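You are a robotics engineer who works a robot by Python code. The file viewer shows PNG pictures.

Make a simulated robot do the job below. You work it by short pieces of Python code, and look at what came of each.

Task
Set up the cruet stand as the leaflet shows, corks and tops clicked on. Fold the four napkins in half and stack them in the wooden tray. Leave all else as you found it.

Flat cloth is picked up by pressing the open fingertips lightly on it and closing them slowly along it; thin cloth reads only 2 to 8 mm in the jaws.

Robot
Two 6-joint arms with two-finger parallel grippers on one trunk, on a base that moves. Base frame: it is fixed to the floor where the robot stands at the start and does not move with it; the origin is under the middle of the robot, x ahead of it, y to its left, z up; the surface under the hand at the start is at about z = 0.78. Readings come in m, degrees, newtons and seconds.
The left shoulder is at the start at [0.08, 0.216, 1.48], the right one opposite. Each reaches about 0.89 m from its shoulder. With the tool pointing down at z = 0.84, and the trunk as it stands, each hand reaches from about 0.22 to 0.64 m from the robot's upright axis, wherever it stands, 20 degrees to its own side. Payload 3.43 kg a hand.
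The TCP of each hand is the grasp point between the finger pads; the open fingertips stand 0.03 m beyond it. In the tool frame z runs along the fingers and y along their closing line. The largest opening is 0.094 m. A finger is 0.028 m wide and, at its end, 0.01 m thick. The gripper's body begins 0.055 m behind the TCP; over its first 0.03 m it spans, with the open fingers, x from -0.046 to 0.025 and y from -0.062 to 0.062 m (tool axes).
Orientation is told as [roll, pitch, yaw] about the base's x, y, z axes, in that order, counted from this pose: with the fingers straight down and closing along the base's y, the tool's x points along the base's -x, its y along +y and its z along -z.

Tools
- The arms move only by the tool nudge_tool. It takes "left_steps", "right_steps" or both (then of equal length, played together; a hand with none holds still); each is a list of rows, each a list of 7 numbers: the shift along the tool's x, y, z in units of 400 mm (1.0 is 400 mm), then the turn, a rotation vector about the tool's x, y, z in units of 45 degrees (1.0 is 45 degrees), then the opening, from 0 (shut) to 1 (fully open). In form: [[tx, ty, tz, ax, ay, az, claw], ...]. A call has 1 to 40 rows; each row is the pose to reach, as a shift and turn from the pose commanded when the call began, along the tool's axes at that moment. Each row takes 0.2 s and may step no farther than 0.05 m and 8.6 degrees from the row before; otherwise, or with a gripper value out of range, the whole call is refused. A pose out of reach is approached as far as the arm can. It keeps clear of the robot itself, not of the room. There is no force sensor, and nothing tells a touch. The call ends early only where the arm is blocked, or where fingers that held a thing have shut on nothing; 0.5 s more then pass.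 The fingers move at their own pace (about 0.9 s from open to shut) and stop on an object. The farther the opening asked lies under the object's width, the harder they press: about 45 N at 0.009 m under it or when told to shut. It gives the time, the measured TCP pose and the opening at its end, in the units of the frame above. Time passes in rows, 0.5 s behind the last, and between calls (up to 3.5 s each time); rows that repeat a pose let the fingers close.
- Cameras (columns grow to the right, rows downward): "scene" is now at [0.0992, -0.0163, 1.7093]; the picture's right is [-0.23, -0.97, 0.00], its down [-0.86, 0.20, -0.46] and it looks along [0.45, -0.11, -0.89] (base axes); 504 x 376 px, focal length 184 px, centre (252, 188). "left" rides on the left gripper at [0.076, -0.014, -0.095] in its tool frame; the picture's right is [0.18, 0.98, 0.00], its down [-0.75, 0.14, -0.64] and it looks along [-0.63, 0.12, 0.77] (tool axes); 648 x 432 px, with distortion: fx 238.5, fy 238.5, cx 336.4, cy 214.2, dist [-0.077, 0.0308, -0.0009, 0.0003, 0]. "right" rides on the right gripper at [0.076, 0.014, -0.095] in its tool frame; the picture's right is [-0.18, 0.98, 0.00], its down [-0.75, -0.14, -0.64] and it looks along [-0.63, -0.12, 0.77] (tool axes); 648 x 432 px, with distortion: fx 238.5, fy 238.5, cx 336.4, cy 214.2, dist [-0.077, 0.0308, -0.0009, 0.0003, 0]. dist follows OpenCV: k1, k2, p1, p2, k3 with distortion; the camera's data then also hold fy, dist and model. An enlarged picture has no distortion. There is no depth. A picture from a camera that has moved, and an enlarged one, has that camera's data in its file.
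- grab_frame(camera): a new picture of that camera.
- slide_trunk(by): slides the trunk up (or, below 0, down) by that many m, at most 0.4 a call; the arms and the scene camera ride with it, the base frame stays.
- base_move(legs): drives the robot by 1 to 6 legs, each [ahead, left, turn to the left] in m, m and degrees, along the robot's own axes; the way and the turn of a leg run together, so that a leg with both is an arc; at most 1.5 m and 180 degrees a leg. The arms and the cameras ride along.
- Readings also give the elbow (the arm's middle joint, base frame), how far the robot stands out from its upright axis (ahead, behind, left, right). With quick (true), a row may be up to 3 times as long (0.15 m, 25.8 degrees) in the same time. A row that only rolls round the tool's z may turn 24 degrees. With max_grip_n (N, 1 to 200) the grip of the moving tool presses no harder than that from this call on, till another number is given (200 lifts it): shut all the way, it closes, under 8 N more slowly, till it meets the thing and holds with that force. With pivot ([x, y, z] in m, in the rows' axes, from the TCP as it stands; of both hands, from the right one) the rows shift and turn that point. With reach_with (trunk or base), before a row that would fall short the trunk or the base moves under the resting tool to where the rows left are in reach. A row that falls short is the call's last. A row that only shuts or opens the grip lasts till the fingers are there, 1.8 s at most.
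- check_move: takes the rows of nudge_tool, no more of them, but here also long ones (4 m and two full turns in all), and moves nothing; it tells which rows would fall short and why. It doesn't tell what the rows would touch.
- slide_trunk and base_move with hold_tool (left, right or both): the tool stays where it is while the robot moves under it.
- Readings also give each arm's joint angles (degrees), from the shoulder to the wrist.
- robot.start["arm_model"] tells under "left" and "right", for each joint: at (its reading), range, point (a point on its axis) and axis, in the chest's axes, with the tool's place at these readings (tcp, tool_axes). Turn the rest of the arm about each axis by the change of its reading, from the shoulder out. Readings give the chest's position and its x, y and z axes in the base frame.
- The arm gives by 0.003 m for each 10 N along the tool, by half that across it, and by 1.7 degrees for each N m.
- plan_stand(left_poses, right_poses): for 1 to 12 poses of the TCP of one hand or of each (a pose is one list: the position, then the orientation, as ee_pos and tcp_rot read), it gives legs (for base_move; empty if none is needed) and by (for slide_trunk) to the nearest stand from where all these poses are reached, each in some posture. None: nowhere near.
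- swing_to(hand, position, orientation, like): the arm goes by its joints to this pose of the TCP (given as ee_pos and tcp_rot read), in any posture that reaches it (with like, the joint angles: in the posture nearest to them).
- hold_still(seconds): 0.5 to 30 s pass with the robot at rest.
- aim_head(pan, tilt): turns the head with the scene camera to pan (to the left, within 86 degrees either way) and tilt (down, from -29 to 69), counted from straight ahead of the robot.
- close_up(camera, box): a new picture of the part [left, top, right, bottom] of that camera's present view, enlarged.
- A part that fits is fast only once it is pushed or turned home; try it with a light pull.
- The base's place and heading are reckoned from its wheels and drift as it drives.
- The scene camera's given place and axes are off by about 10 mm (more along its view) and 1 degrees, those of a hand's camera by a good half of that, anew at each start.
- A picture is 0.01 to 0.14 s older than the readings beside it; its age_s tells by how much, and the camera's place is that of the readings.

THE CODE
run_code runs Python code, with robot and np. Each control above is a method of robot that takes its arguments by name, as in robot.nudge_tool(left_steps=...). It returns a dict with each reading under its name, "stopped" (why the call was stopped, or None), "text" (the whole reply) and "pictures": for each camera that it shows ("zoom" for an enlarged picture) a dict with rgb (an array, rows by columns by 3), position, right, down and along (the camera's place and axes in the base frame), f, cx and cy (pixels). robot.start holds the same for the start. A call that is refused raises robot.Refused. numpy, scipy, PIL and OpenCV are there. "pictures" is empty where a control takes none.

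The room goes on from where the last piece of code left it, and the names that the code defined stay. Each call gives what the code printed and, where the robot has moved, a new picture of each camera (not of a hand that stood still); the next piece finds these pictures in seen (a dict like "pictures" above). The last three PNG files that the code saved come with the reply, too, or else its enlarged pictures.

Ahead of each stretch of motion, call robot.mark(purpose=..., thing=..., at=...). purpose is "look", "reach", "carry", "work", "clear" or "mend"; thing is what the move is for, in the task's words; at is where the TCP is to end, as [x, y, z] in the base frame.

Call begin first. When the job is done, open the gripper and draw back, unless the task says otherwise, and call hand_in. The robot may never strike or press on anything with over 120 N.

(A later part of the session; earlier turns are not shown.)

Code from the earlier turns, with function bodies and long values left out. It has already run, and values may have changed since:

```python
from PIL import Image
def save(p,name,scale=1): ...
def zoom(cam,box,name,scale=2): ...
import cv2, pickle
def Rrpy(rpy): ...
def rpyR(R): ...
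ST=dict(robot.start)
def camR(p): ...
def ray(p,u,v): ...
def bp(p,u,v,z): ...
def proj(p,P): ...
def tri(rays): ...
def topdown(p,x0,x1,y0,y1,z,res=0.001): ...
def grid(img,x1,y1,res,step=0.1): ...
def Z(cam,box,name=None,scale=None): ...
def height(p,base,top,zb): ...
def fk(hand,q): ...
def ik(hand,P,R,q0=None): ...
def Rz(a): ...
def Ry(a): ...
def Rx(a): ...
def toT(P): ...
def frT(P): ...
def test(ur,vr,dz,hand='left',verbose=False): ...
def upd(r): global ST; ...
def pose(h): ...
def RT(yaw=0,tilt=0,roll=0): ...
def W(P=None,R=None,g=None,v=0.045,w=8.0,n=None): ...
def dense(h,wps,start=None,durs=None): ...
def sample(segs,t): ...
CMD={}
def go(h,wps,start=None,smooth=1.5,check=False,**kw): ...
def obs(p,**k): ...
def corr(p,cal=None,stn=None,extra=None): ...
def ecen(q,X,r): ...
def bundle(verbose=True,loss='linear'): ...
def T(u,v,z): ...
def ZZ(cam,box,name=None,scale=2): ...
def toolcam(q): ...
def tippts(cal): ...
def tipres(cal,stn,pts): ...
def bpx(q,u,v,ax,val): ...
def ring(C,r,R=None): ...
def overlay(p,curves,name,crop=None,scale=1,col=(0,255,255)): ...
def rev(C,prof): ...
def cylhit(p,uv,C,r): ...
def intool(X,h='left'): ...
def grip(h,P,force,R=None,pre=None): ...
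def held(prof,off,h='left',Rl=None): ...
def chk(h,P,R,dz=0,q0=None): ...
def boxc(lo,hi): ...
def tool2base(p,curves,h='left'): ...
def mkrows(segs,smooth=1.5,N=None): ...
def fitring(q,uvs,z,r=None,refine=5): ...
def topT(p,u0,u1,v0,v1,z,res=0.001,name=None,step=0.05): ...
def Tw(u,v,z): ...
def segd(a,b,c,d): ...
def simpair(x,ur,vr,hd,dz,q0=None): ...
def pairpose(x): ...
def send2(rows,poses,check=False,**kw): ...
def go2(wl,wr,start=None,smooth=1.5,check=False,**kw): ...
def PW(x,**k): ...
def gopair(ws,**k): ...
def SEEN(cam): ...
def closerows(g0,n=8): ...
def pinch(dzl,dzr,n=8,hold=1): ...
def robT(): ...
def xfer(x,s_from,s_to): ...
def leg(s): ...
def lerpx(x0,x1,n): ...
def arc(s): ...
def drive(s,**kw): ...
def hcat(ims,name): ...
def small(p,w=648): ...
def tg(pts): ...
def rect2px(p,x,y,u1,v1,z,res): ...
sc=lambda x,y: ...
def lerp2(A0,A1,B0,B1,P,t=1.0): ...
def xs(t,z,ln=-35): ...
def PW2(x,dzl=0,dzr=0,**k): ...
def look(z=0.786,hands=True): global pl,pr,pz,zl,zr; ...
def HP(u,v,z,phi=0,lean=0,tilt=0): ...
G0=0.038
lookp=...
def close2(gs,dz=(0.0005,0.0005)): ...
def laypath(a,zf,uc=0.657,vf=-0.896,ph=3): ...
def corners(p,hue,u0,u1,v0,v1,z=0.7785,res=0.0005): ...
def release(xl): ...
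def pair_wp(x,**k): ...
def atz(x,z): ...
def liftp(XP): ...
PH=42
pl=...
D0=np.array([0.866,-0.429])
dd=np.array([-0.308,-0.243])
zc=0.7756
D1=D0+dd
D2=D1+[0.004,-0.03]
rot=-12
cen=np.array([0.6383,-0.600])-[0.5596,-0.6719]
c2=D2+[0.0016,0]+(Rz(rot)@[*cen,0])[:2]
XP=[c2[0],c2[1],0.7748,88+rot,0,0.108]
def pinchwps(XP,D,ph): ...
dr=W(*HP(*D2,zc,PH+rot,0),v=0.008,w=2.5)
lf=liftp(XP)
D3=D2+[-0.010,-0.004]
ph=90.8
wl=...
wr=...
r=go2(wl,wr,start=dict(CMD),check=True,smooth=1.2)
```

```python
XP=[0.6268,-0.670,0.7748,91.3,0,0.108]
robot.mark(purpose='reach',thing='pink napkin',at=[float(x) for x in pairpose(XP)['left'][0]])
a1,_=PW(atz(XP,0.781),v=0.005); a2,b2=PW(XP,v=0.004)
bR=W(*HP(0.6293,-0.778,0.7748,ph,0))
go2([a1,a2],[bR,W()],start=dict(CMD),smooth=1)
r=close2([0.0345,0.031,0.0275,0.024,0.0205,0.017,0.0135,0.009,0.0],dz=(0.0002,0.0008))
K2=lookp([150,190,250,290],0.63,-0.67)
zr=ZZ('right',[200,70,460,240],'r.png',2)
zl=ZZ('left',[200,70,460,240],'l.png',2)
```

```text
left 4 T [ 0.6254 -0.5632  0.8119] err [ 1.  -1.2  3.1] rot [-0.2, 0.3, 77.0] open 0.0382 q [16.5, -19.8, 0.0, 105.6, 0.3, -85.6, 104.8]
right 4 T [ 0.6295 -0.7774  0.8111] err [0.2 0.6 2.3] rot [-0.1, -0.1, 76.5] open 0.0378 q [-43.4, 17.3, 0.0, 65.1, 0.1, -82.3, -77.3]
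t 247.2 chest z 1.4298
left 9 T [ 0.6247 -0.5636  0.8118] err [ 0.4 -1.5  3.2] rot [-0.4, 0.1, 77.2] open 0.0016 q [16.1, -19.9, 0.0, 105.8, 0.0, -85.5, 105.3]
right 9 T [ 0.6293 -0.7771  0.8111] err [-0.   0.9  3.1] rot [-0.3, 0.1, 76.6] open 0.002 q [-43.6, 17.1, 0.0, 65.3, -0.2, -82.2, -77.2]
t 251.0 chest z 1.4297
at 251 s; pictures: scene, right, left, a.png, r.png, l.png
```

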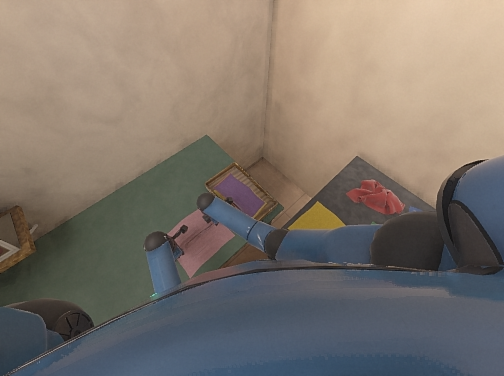

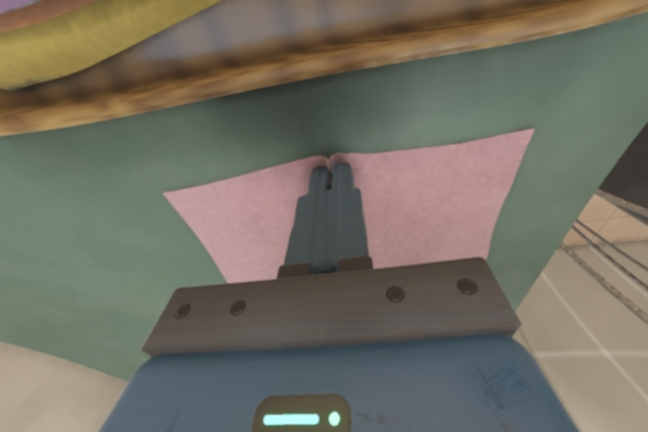

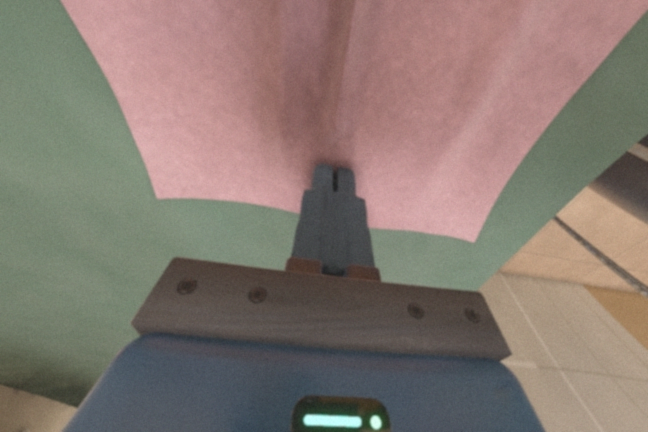

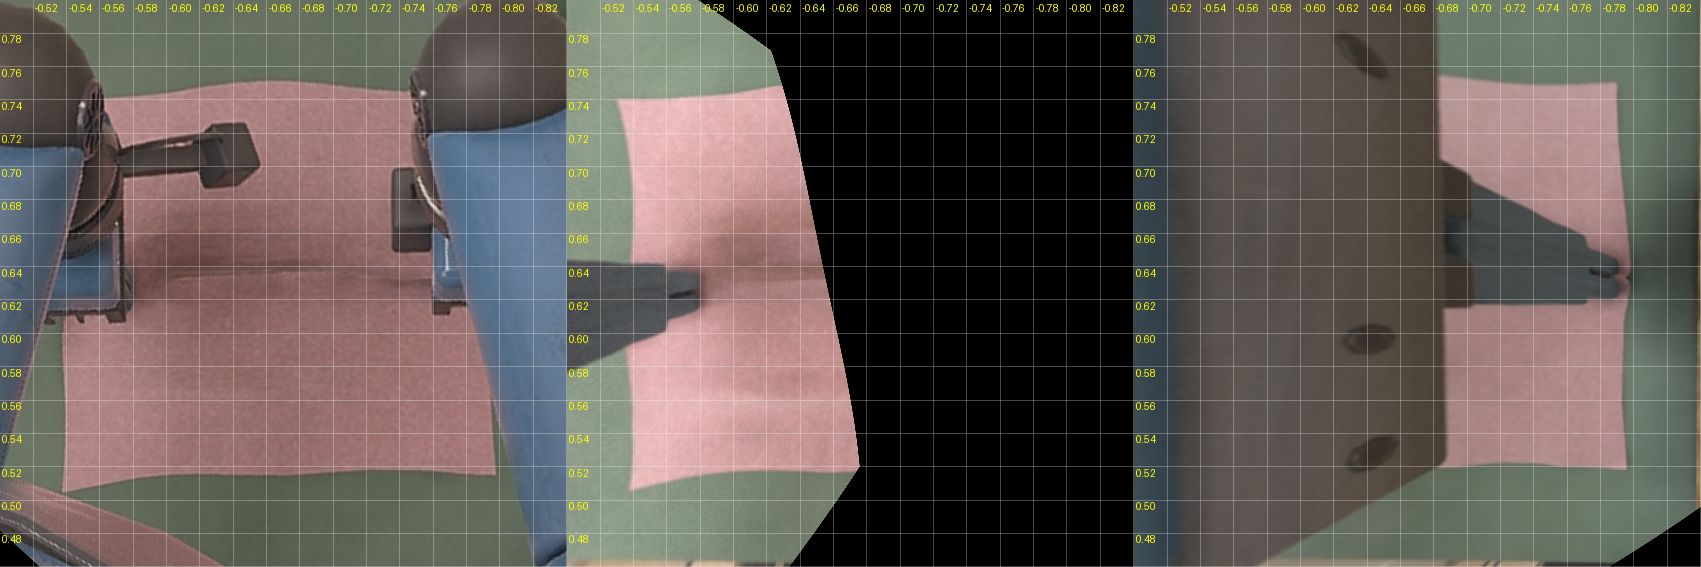

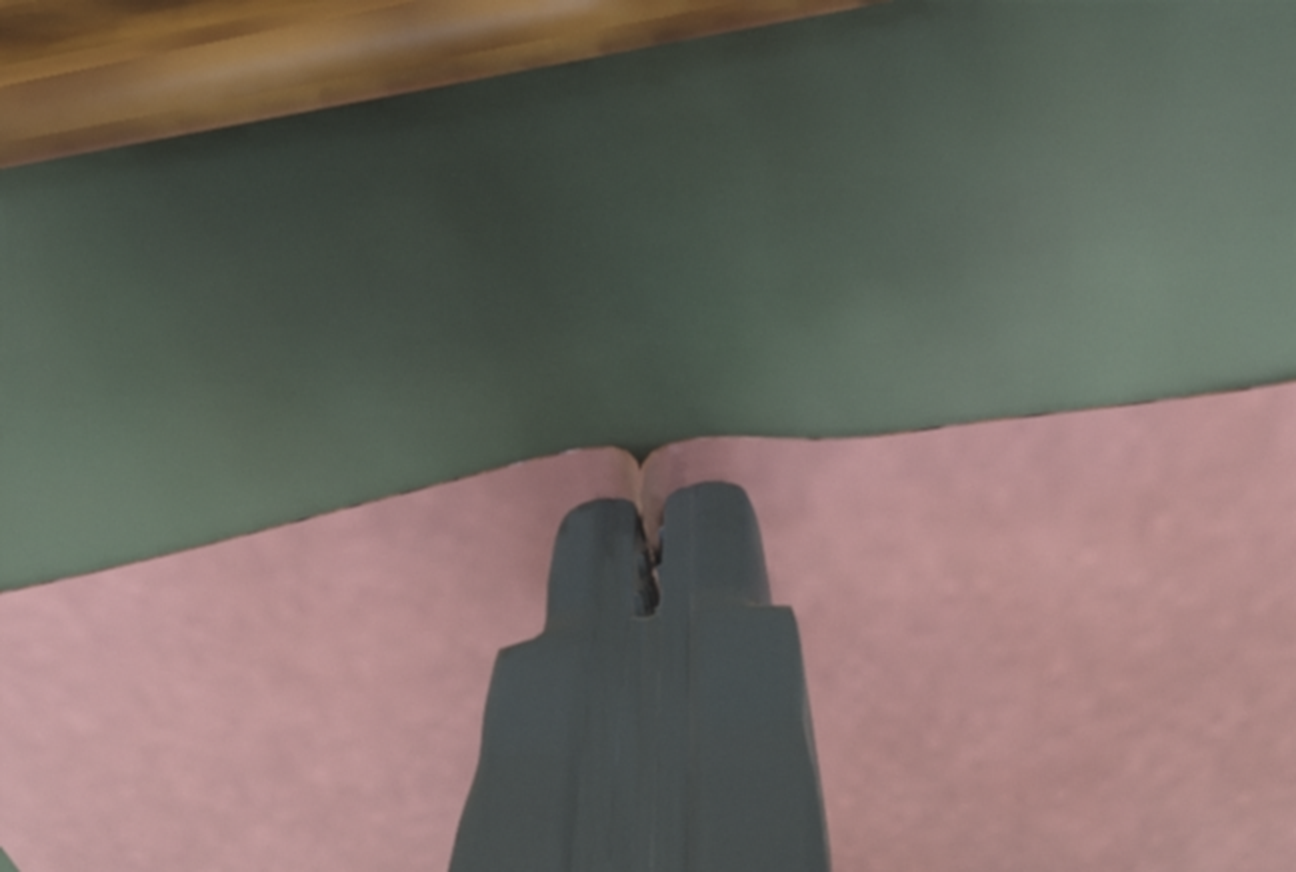

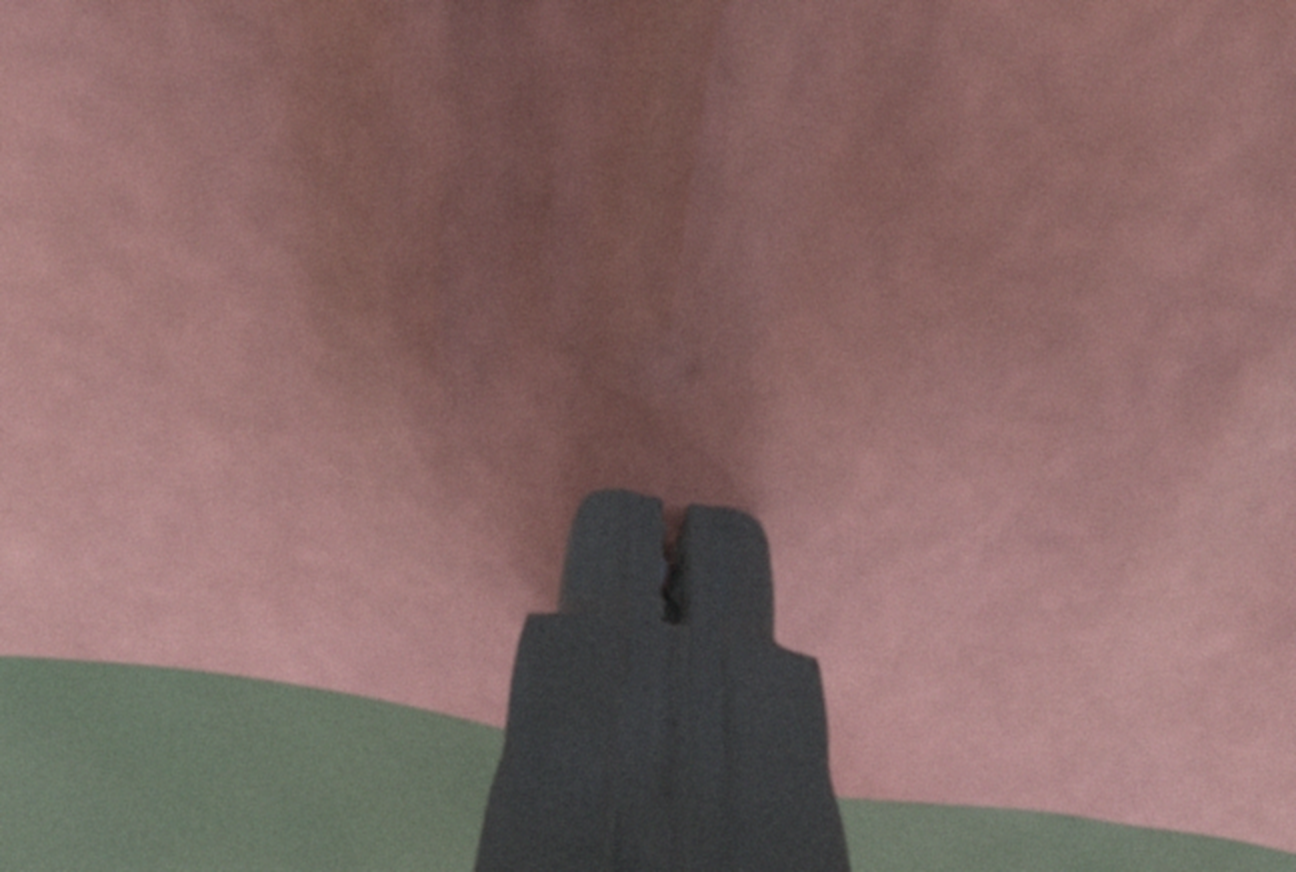

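```python
zl=ZZ('left',[285,130,395,205],None,2)
im=np.asarray(zl['rgb']).astype(float); im=np.clip((im/255)**0.7*300,0,255).astype(np.uint8); Image.fromarray(im).save('l.png')
pz=ZZ('scene',[160,215,225,265],'a.png',2)
zl2=ZZ('left',[130,0,540,260],None,2)
im=np.asarray(zl2['rgb']).astype(float); g=cv2.GaussianBlur(im,(0,0),2.5); im=np.clip((g-120)*2.6+130,0,255).astype(np.uint8); Image.fromarray(im).save('b.png')
print(robot.grab_frame(camera='left').get('left_opening'))
```

```text
None
at 251 s; pictures: l.png, a.png, b.png
```

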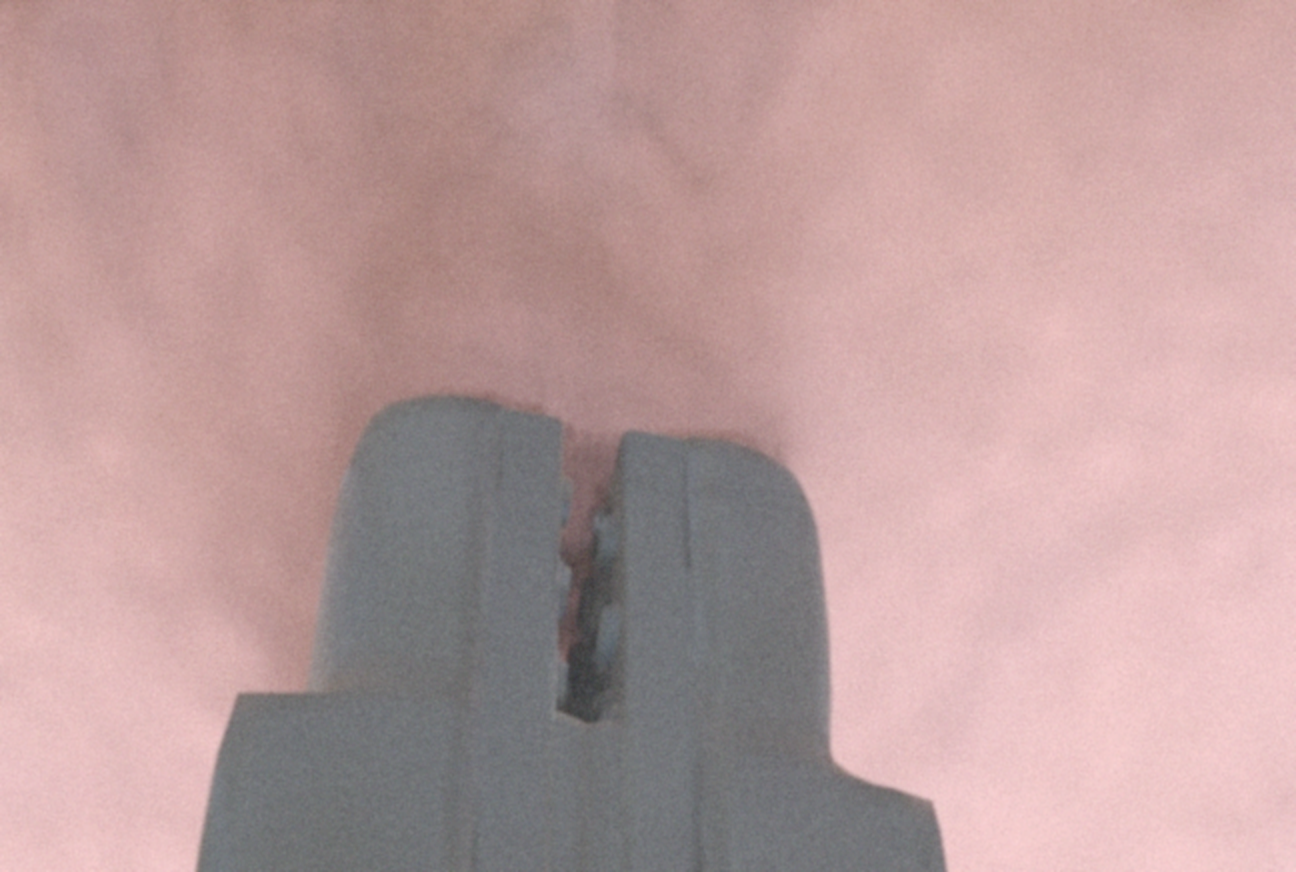

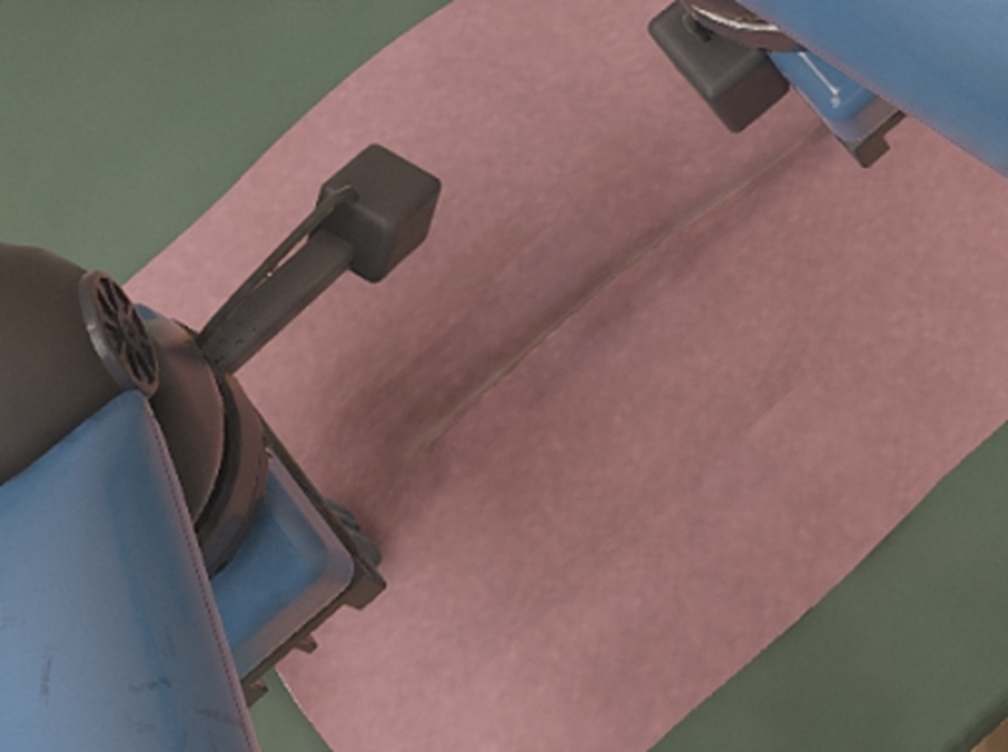

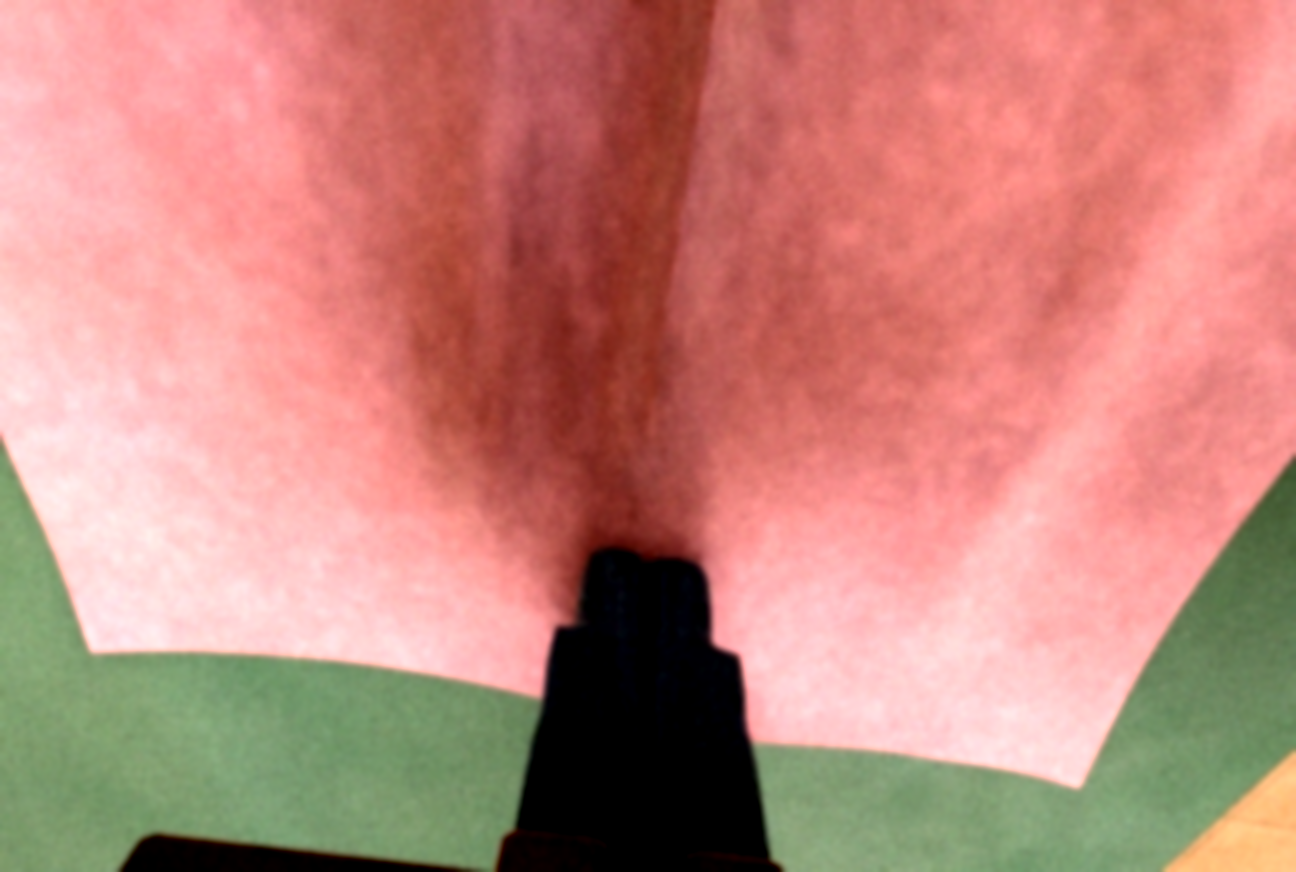

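```python
ws=[PW(atz(XP,0.802),v=0.01)]
robot.mark(purpose='work',thing='pink napkin',at=[float(x) for x in liftp(XP)[-1][1]['P']])
gopair(ws,start=dict(CMD),smooth=1.2)
zl=ZZ('left',[130,0,540,260],'l.png',2)
pz=ZZ('scene',[150,195,250,270],'a.png',2)
```

```text
left 5 T [ 0.6249 -0.5634  0.8361] err [ 0.6 -1.4  0.1] rot [-0.3, 0.1, 77.1] open 0.0016 q [16.2, -20.6, 0.0, 110.8, 0.0, -89.8, 105.2]
right 5 T [ 0.6293 -0.7773  0.8359] err [ 0.   0.7 -0.1] rot [-0.2, -0.1, 77.1] open 0.002 q [-43.5, 16.0, 0.0, 71.5, 0.0, -87.3, -77.8]
t 252.5 chest z 1.4297
at 252 s; pictures: scene, right, left, l.png, a.png
```

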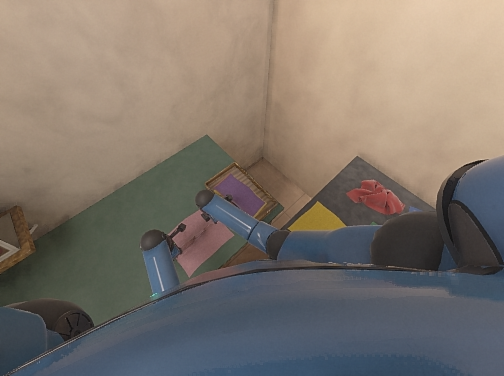

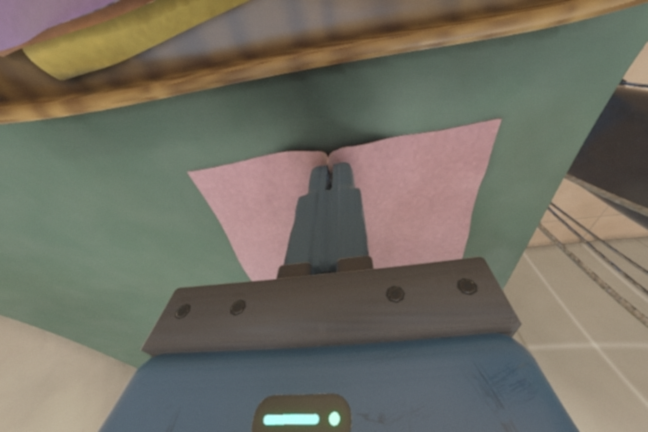

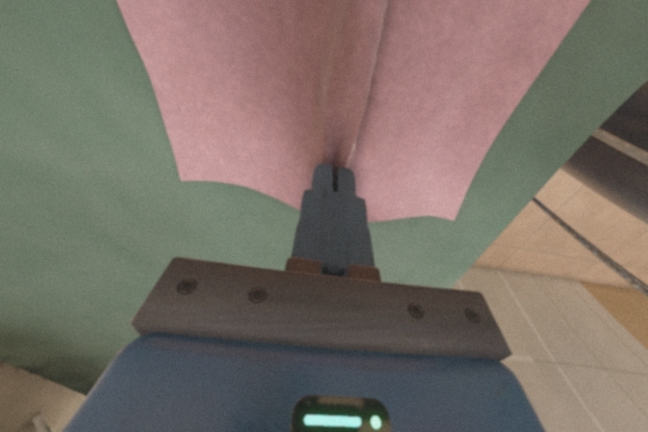

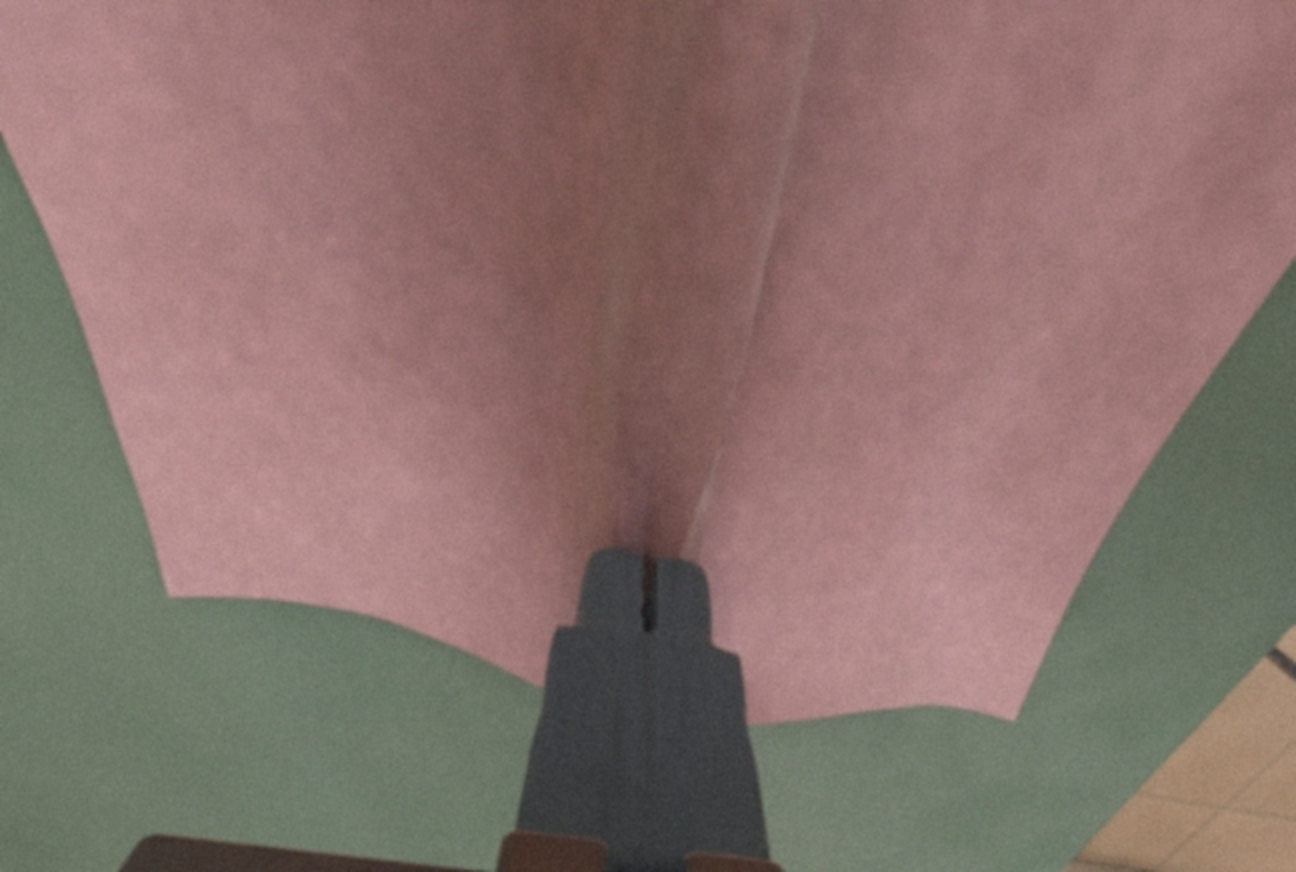

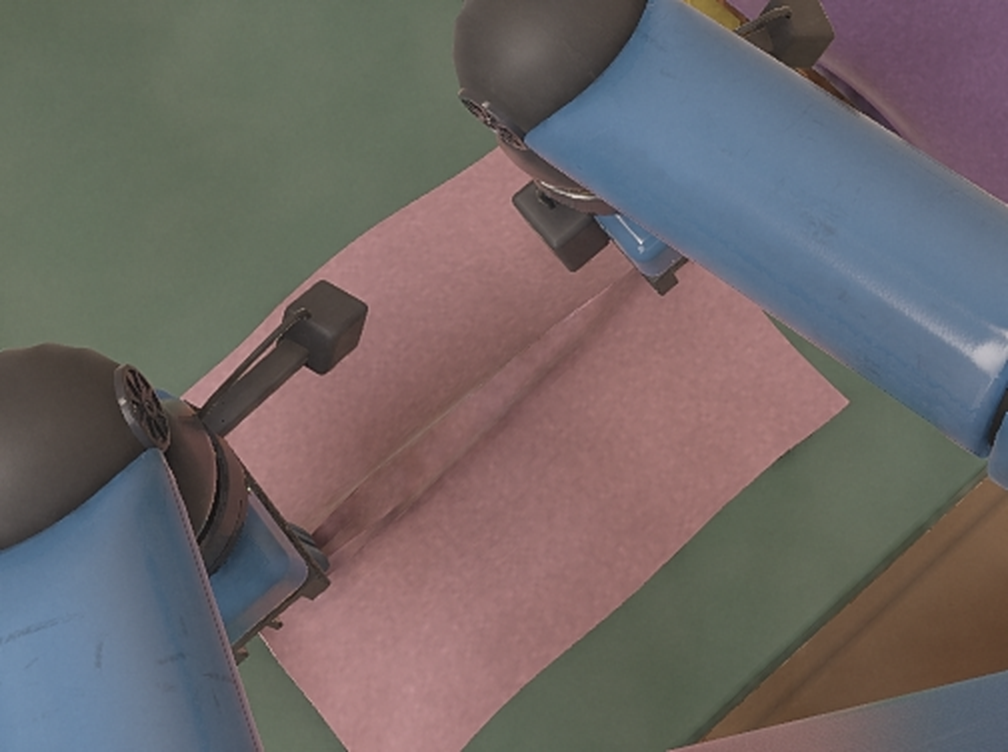

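```python
a=0.1076
ws=[PW([0.627,-0.673,0.87,91,0,a],v=0.022),PW([0.631,-0.693,0.925,84,-6,a],v=0.025)]
r=gopair(ws,start=dict(CMD),smooth=1.5,check=True)
if 'every row' in r['text']:
    gopair(ws,start=dict(CMD),smooth=1.5)
    zr=ZZ('right',[200,50,460,220],'r.png',2)
    zl=ZZ('left',[200,50,460,220],'l.png',2)
    pz=ZZ('scene',[130,170,270,275],'a.png',2)
```

```text
7 every row is in reach
left 7 T [ 0.6395 -0.5866  0.9588] err [ 0.8 -1.  -0. ] rot [-6.2, 0.1, 69.9] open 0.0016 q [10.5, -19.0, 0.0, 131.6, -1.4, -106.6, 103.1]
right 7 T [ 0.6161 -0.7998  0.958 ] err [-0.1 -0.2 -0.8] rot [-6.0, -0.1, 69.8] open 0.002 q [-41.8, 10.8, 0.0, 100.6, -1.8, -105.6, -72.8]
t 254.3 chest z 1.4297
at 256 s; pictures: scene, right, left, r.png, l.png, a.png
```

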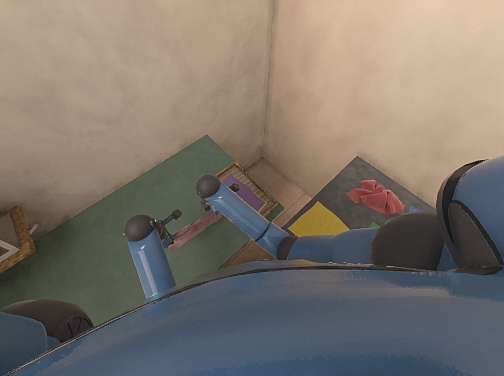

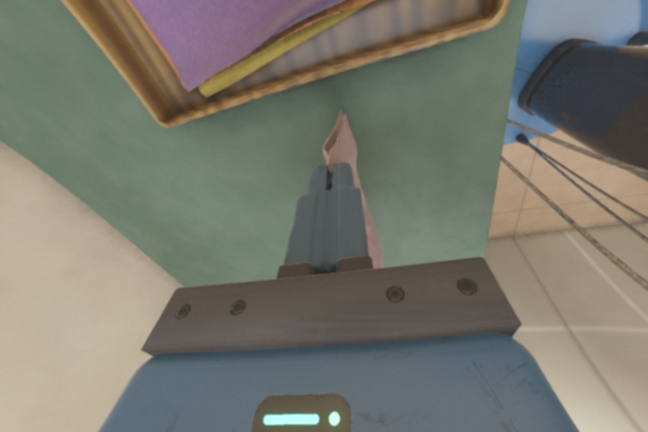

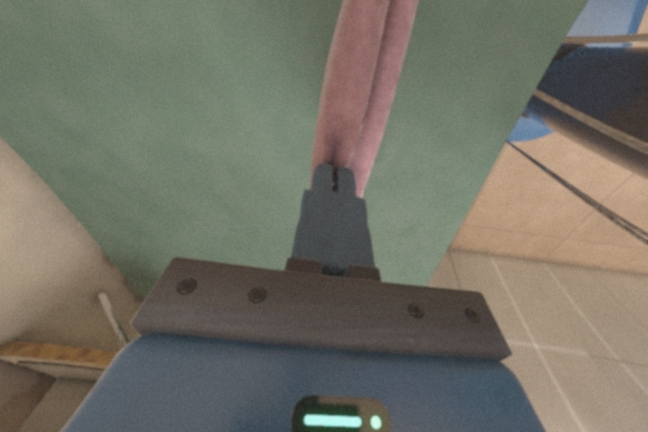

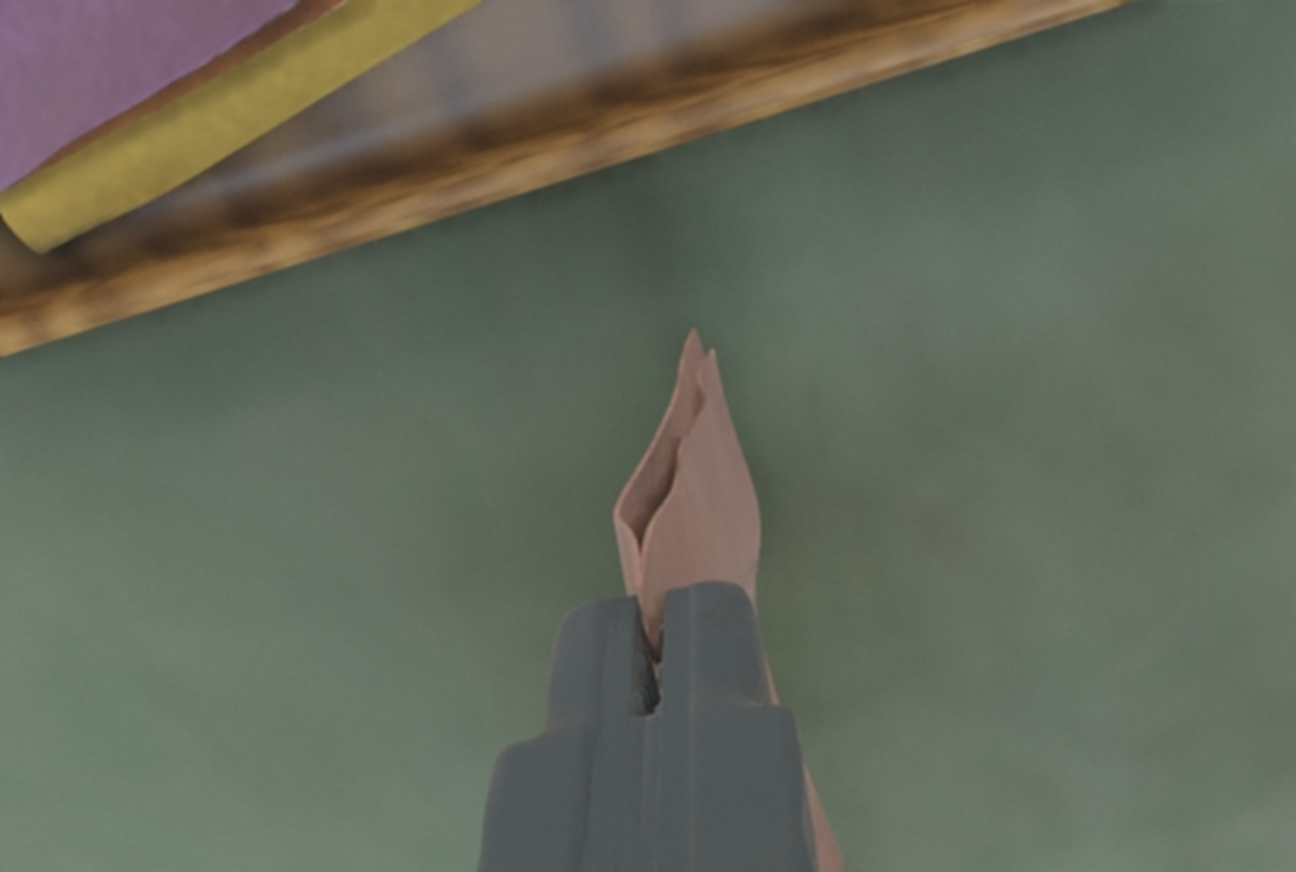

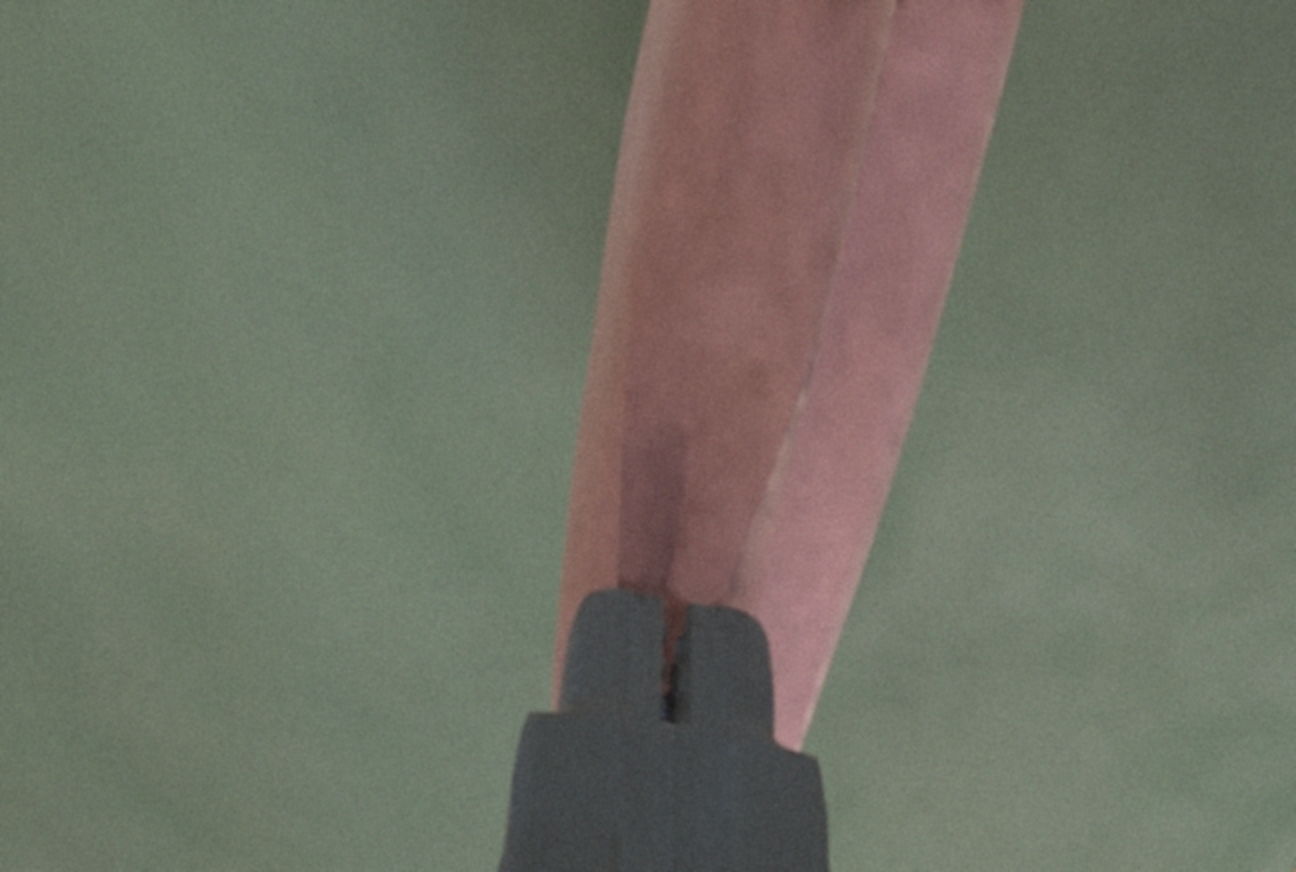

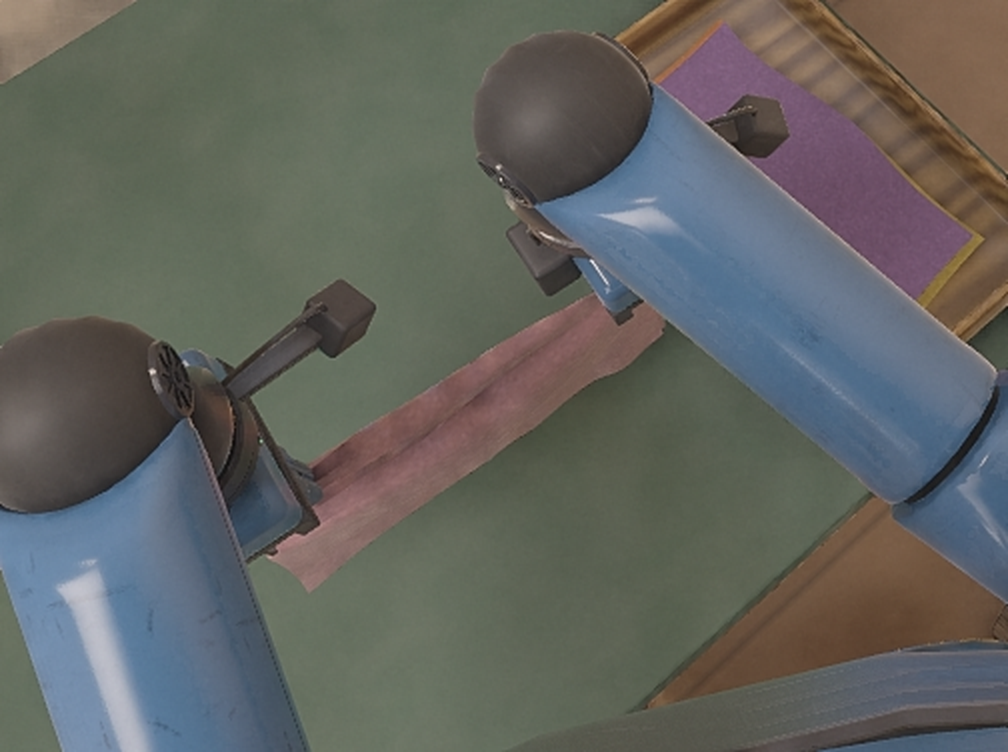

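```python
a=0.1078
car=[([0.634,-0.745,0.952,69,-12,a],0.03),([0.639,-0.82,0.958,53,-16,a],0.04),([0.644,-0.895,0.958,37,-20,a],0.04),([0.648,-0.97,0.957,22,-23,a],0.04),([0.650,-1.038,0.955,9,-26,a],0.04)]
pp=car+laypath(a,0.8115,uc=0.652,vf=-0.897)
pp[5][0][1]=-1.089; pp[6][0][1]=-1.085
ws=[PW(x,v=v,w=6) for x,v in pp]
r=gopair(ws,start=dict(CMD),check=True,smooth=2)
if 'every row' in r['text']:
    robot.mark(purpose='carry',thing='pink napkin',at=[float(x) for x in pairpose(pp[-1][0])['right'][0]])
    gopair(ws,start=dict(CMD),smooth=2)
    look(0.792)
```

```text
31 every row is in reach
left 31 T [ 0.7592 -0.8752  0.8413] err [ 0.4 -0.8  0.4] rot [-30.2, 0.0, -11.2] open 0.0016 q [-7.0, 14.1, 0.0, 70.1, 25.0, -65.9, 33.4]
right 31 T [ 0.5442 -0.8854  0.8398] err [ 0.8  0.2 -1.1] rot [-30.4, -0.1, -11.1] open 0.002 q [-46.1, 1.6, 0.0, 85.7, -29.7, -94.1, 12.6]
t 262.2 chest z 1.4297
at 262 s; pictures: scene, right, left, a.png, r.png, l.png
```

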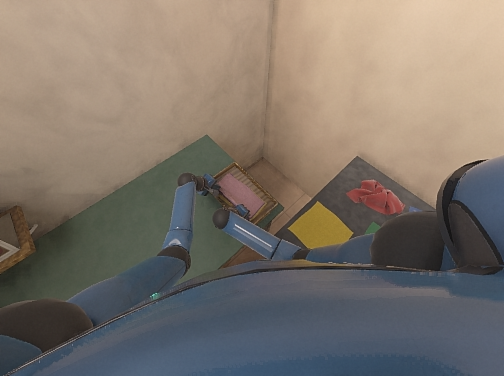

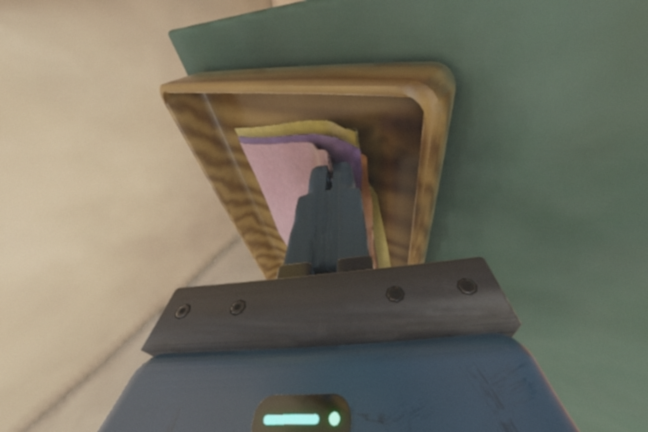

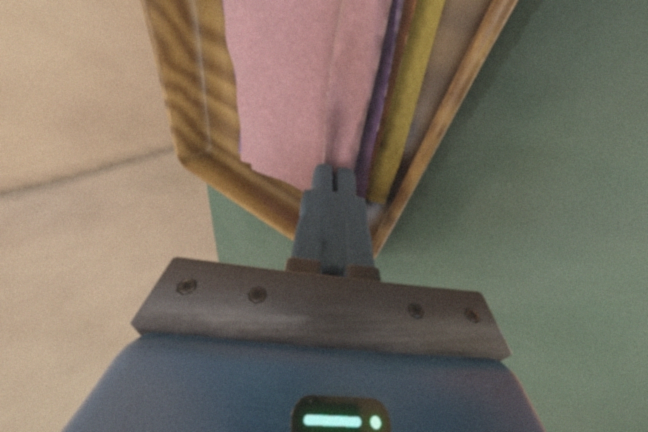

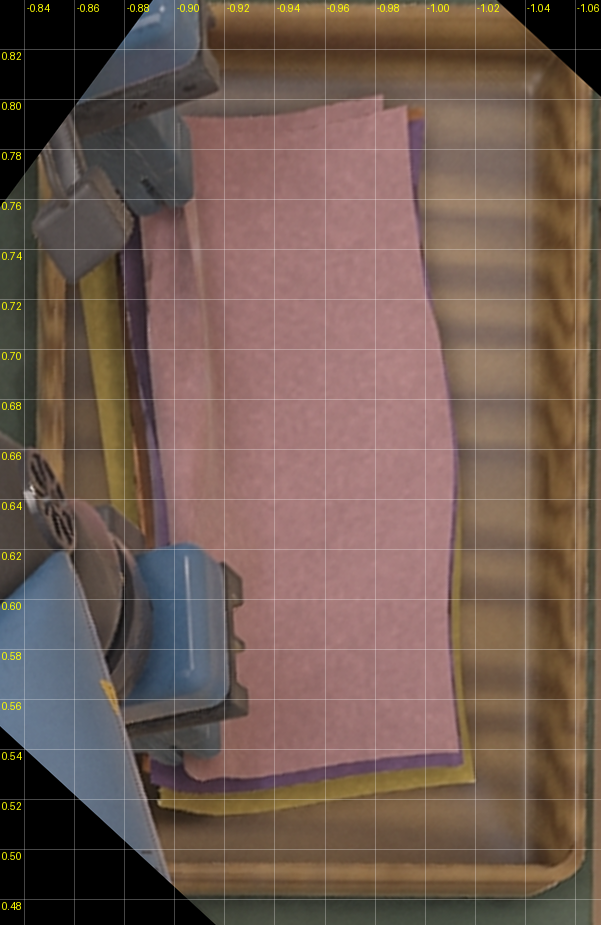

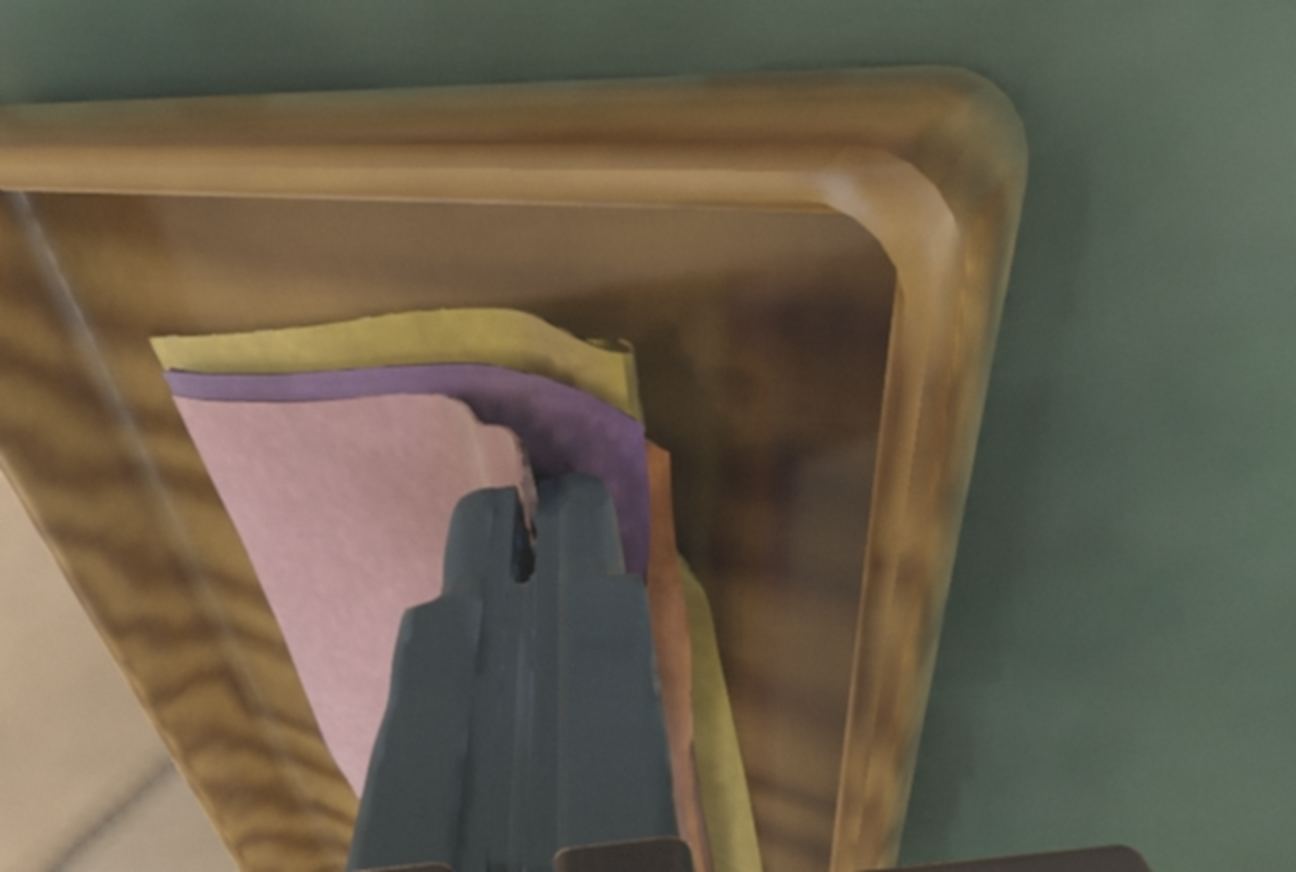

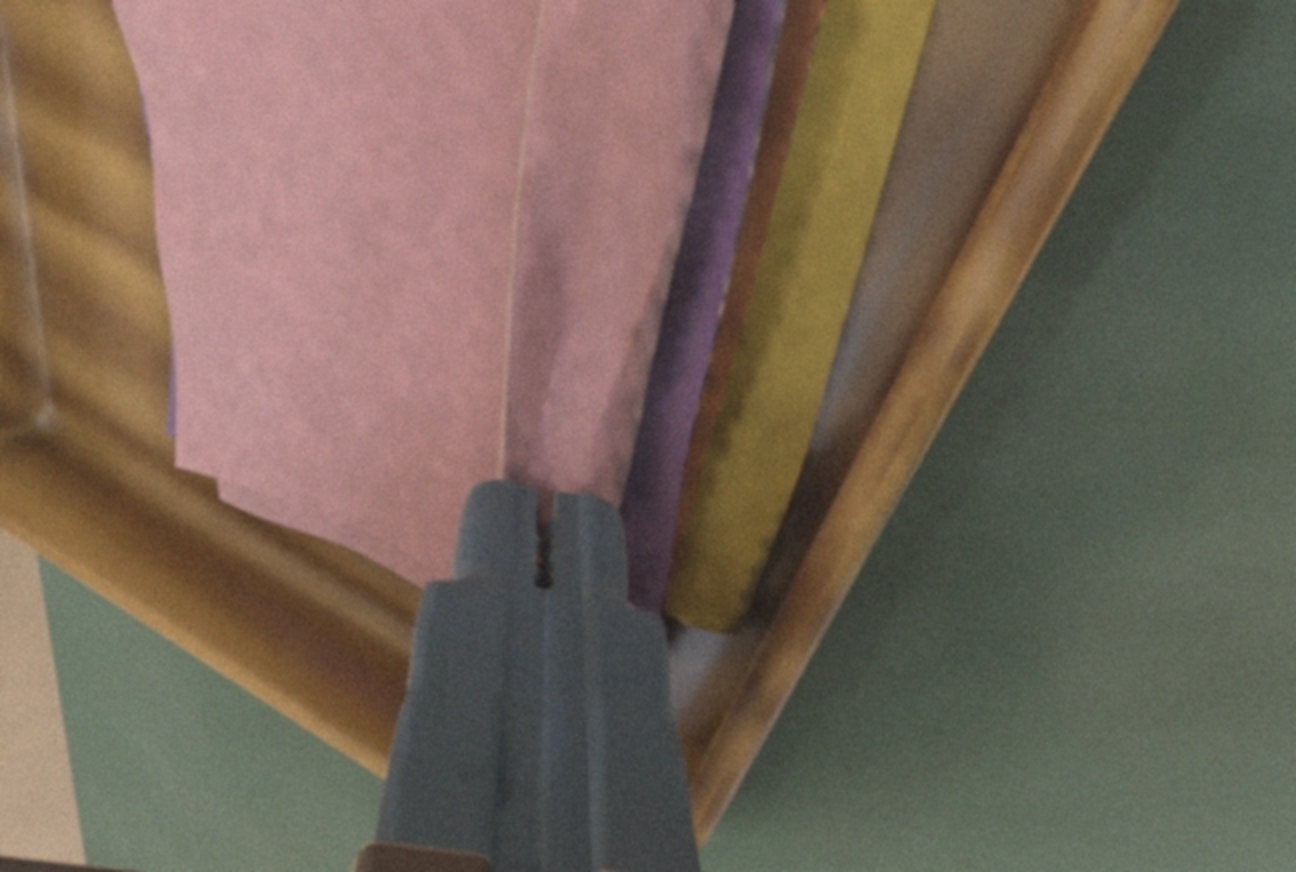

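```python
Pc,Rc_=pose('left'); ql=corr(pl); Rrel=Rc_.T@camR(ql); orel=Rc_.T@(ql['position']-Pc)
def camat(P,R):
    q=dict(ql); Rm=R@Rrel; q.update(position=P+R@orel,right=Rm[:,0],down=Rm[:,1],along=Rm[:,2]); return q
pts=np.array([T(0.57,-0.08,0.79),T(0.57,-0.08,0.93),T(0.57,0.22,0.79),T(0.57,0.22,0.93)])
for a_ in [(0.72,-0.68,0.95,10,0,0),(0.72,-0.68,0.95,25,0,0),(0.72,-0.66,0.96,25,15,0),(0.72,-0.66,0.96,30,15,15),(0.72,-0.66,0.96,15,15,10)]:
    P,R=HP(*a_); print(a_,np.round(proj(camat(P,R),pts)).tolist(),chk('left',P,R,q0=ST['left_joint angles']))
for a_ in [(0.50,-0.84,0.93,20,-10,8),(0.52,-0.80,0.93,25,-5,12)]:
    print(a_,chk('right',*HP(*a_),q0=ST['right_joint angles']))
```

```text
(0.72, -0.68, 0.95, 10, 0, 0) [[868.0, 155.0], [2158.0, 281.0], [1166.0, 226.0], [3156.0, 540.0]] (array([   1.5,    3.8,    0. ,  114.6,   -0. , -118.4,   38.6]), 0.0, np.float64(-3.4))
(0.72, -0.68, 0.95, 25, 0, 0) [[653.0, 243.0], [834.0, 338.0], [706.0, 298.0], [901.0, 405.0]] (array([   1.5,    3.8,    0. ,  114.6,   -0. , -118.4,   53.6]), 0.0, np.float64(-3.4))
(0.72, -0.66, 0.96, 25, 15, 0) [[552.0, 186.0], [622.0, 228.0], [578.0, 221.0], [635.0, 258.0]] (array([  -1.3,    9.9,    0. ,  107.1,  -10.7, -129.2,   50.5]), 0.0, np.float64(-14.2))
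(0.72, -0.66, 0.96, 30, 15, 15) [[551.0, 165.0], [601.0, 216.0], [566.0, 199.0], [602.0, 238.0]] (array([  -8.8,    5.7,    0. ,  111.1,  -23.3, -123. ,   55.1]), 0.0, np.float64(-8.0))
(0.72, -0.66, 0.96, 15, 15, 10) [[627.0, 114.0], [746.0, 159.0], [667.0, 151.0], [770.0, 191.0]] (array([  -7.2,    4.7,    0. ,  113.2,  -20.2, -121.9,   40.8]), 0.0, np.float64(-6.9))
(0.5, -0.84, 0.93, 20, -10, 8) (array([ -44.7,  -10.7,    0. ,  124.8,   -9.4, -104.9,   -9.2]), 0.0, np.float64(10.1))
(0.52, -0.8, 0.93, 25, -5, 12) (array([ -46.1,   -8.5,    0. ,  122.8,   -3. , -101.6,  -10.4]), 0.0, np.float64(13.4))
at 262 s; pictures: none, as the robot has not moved
```

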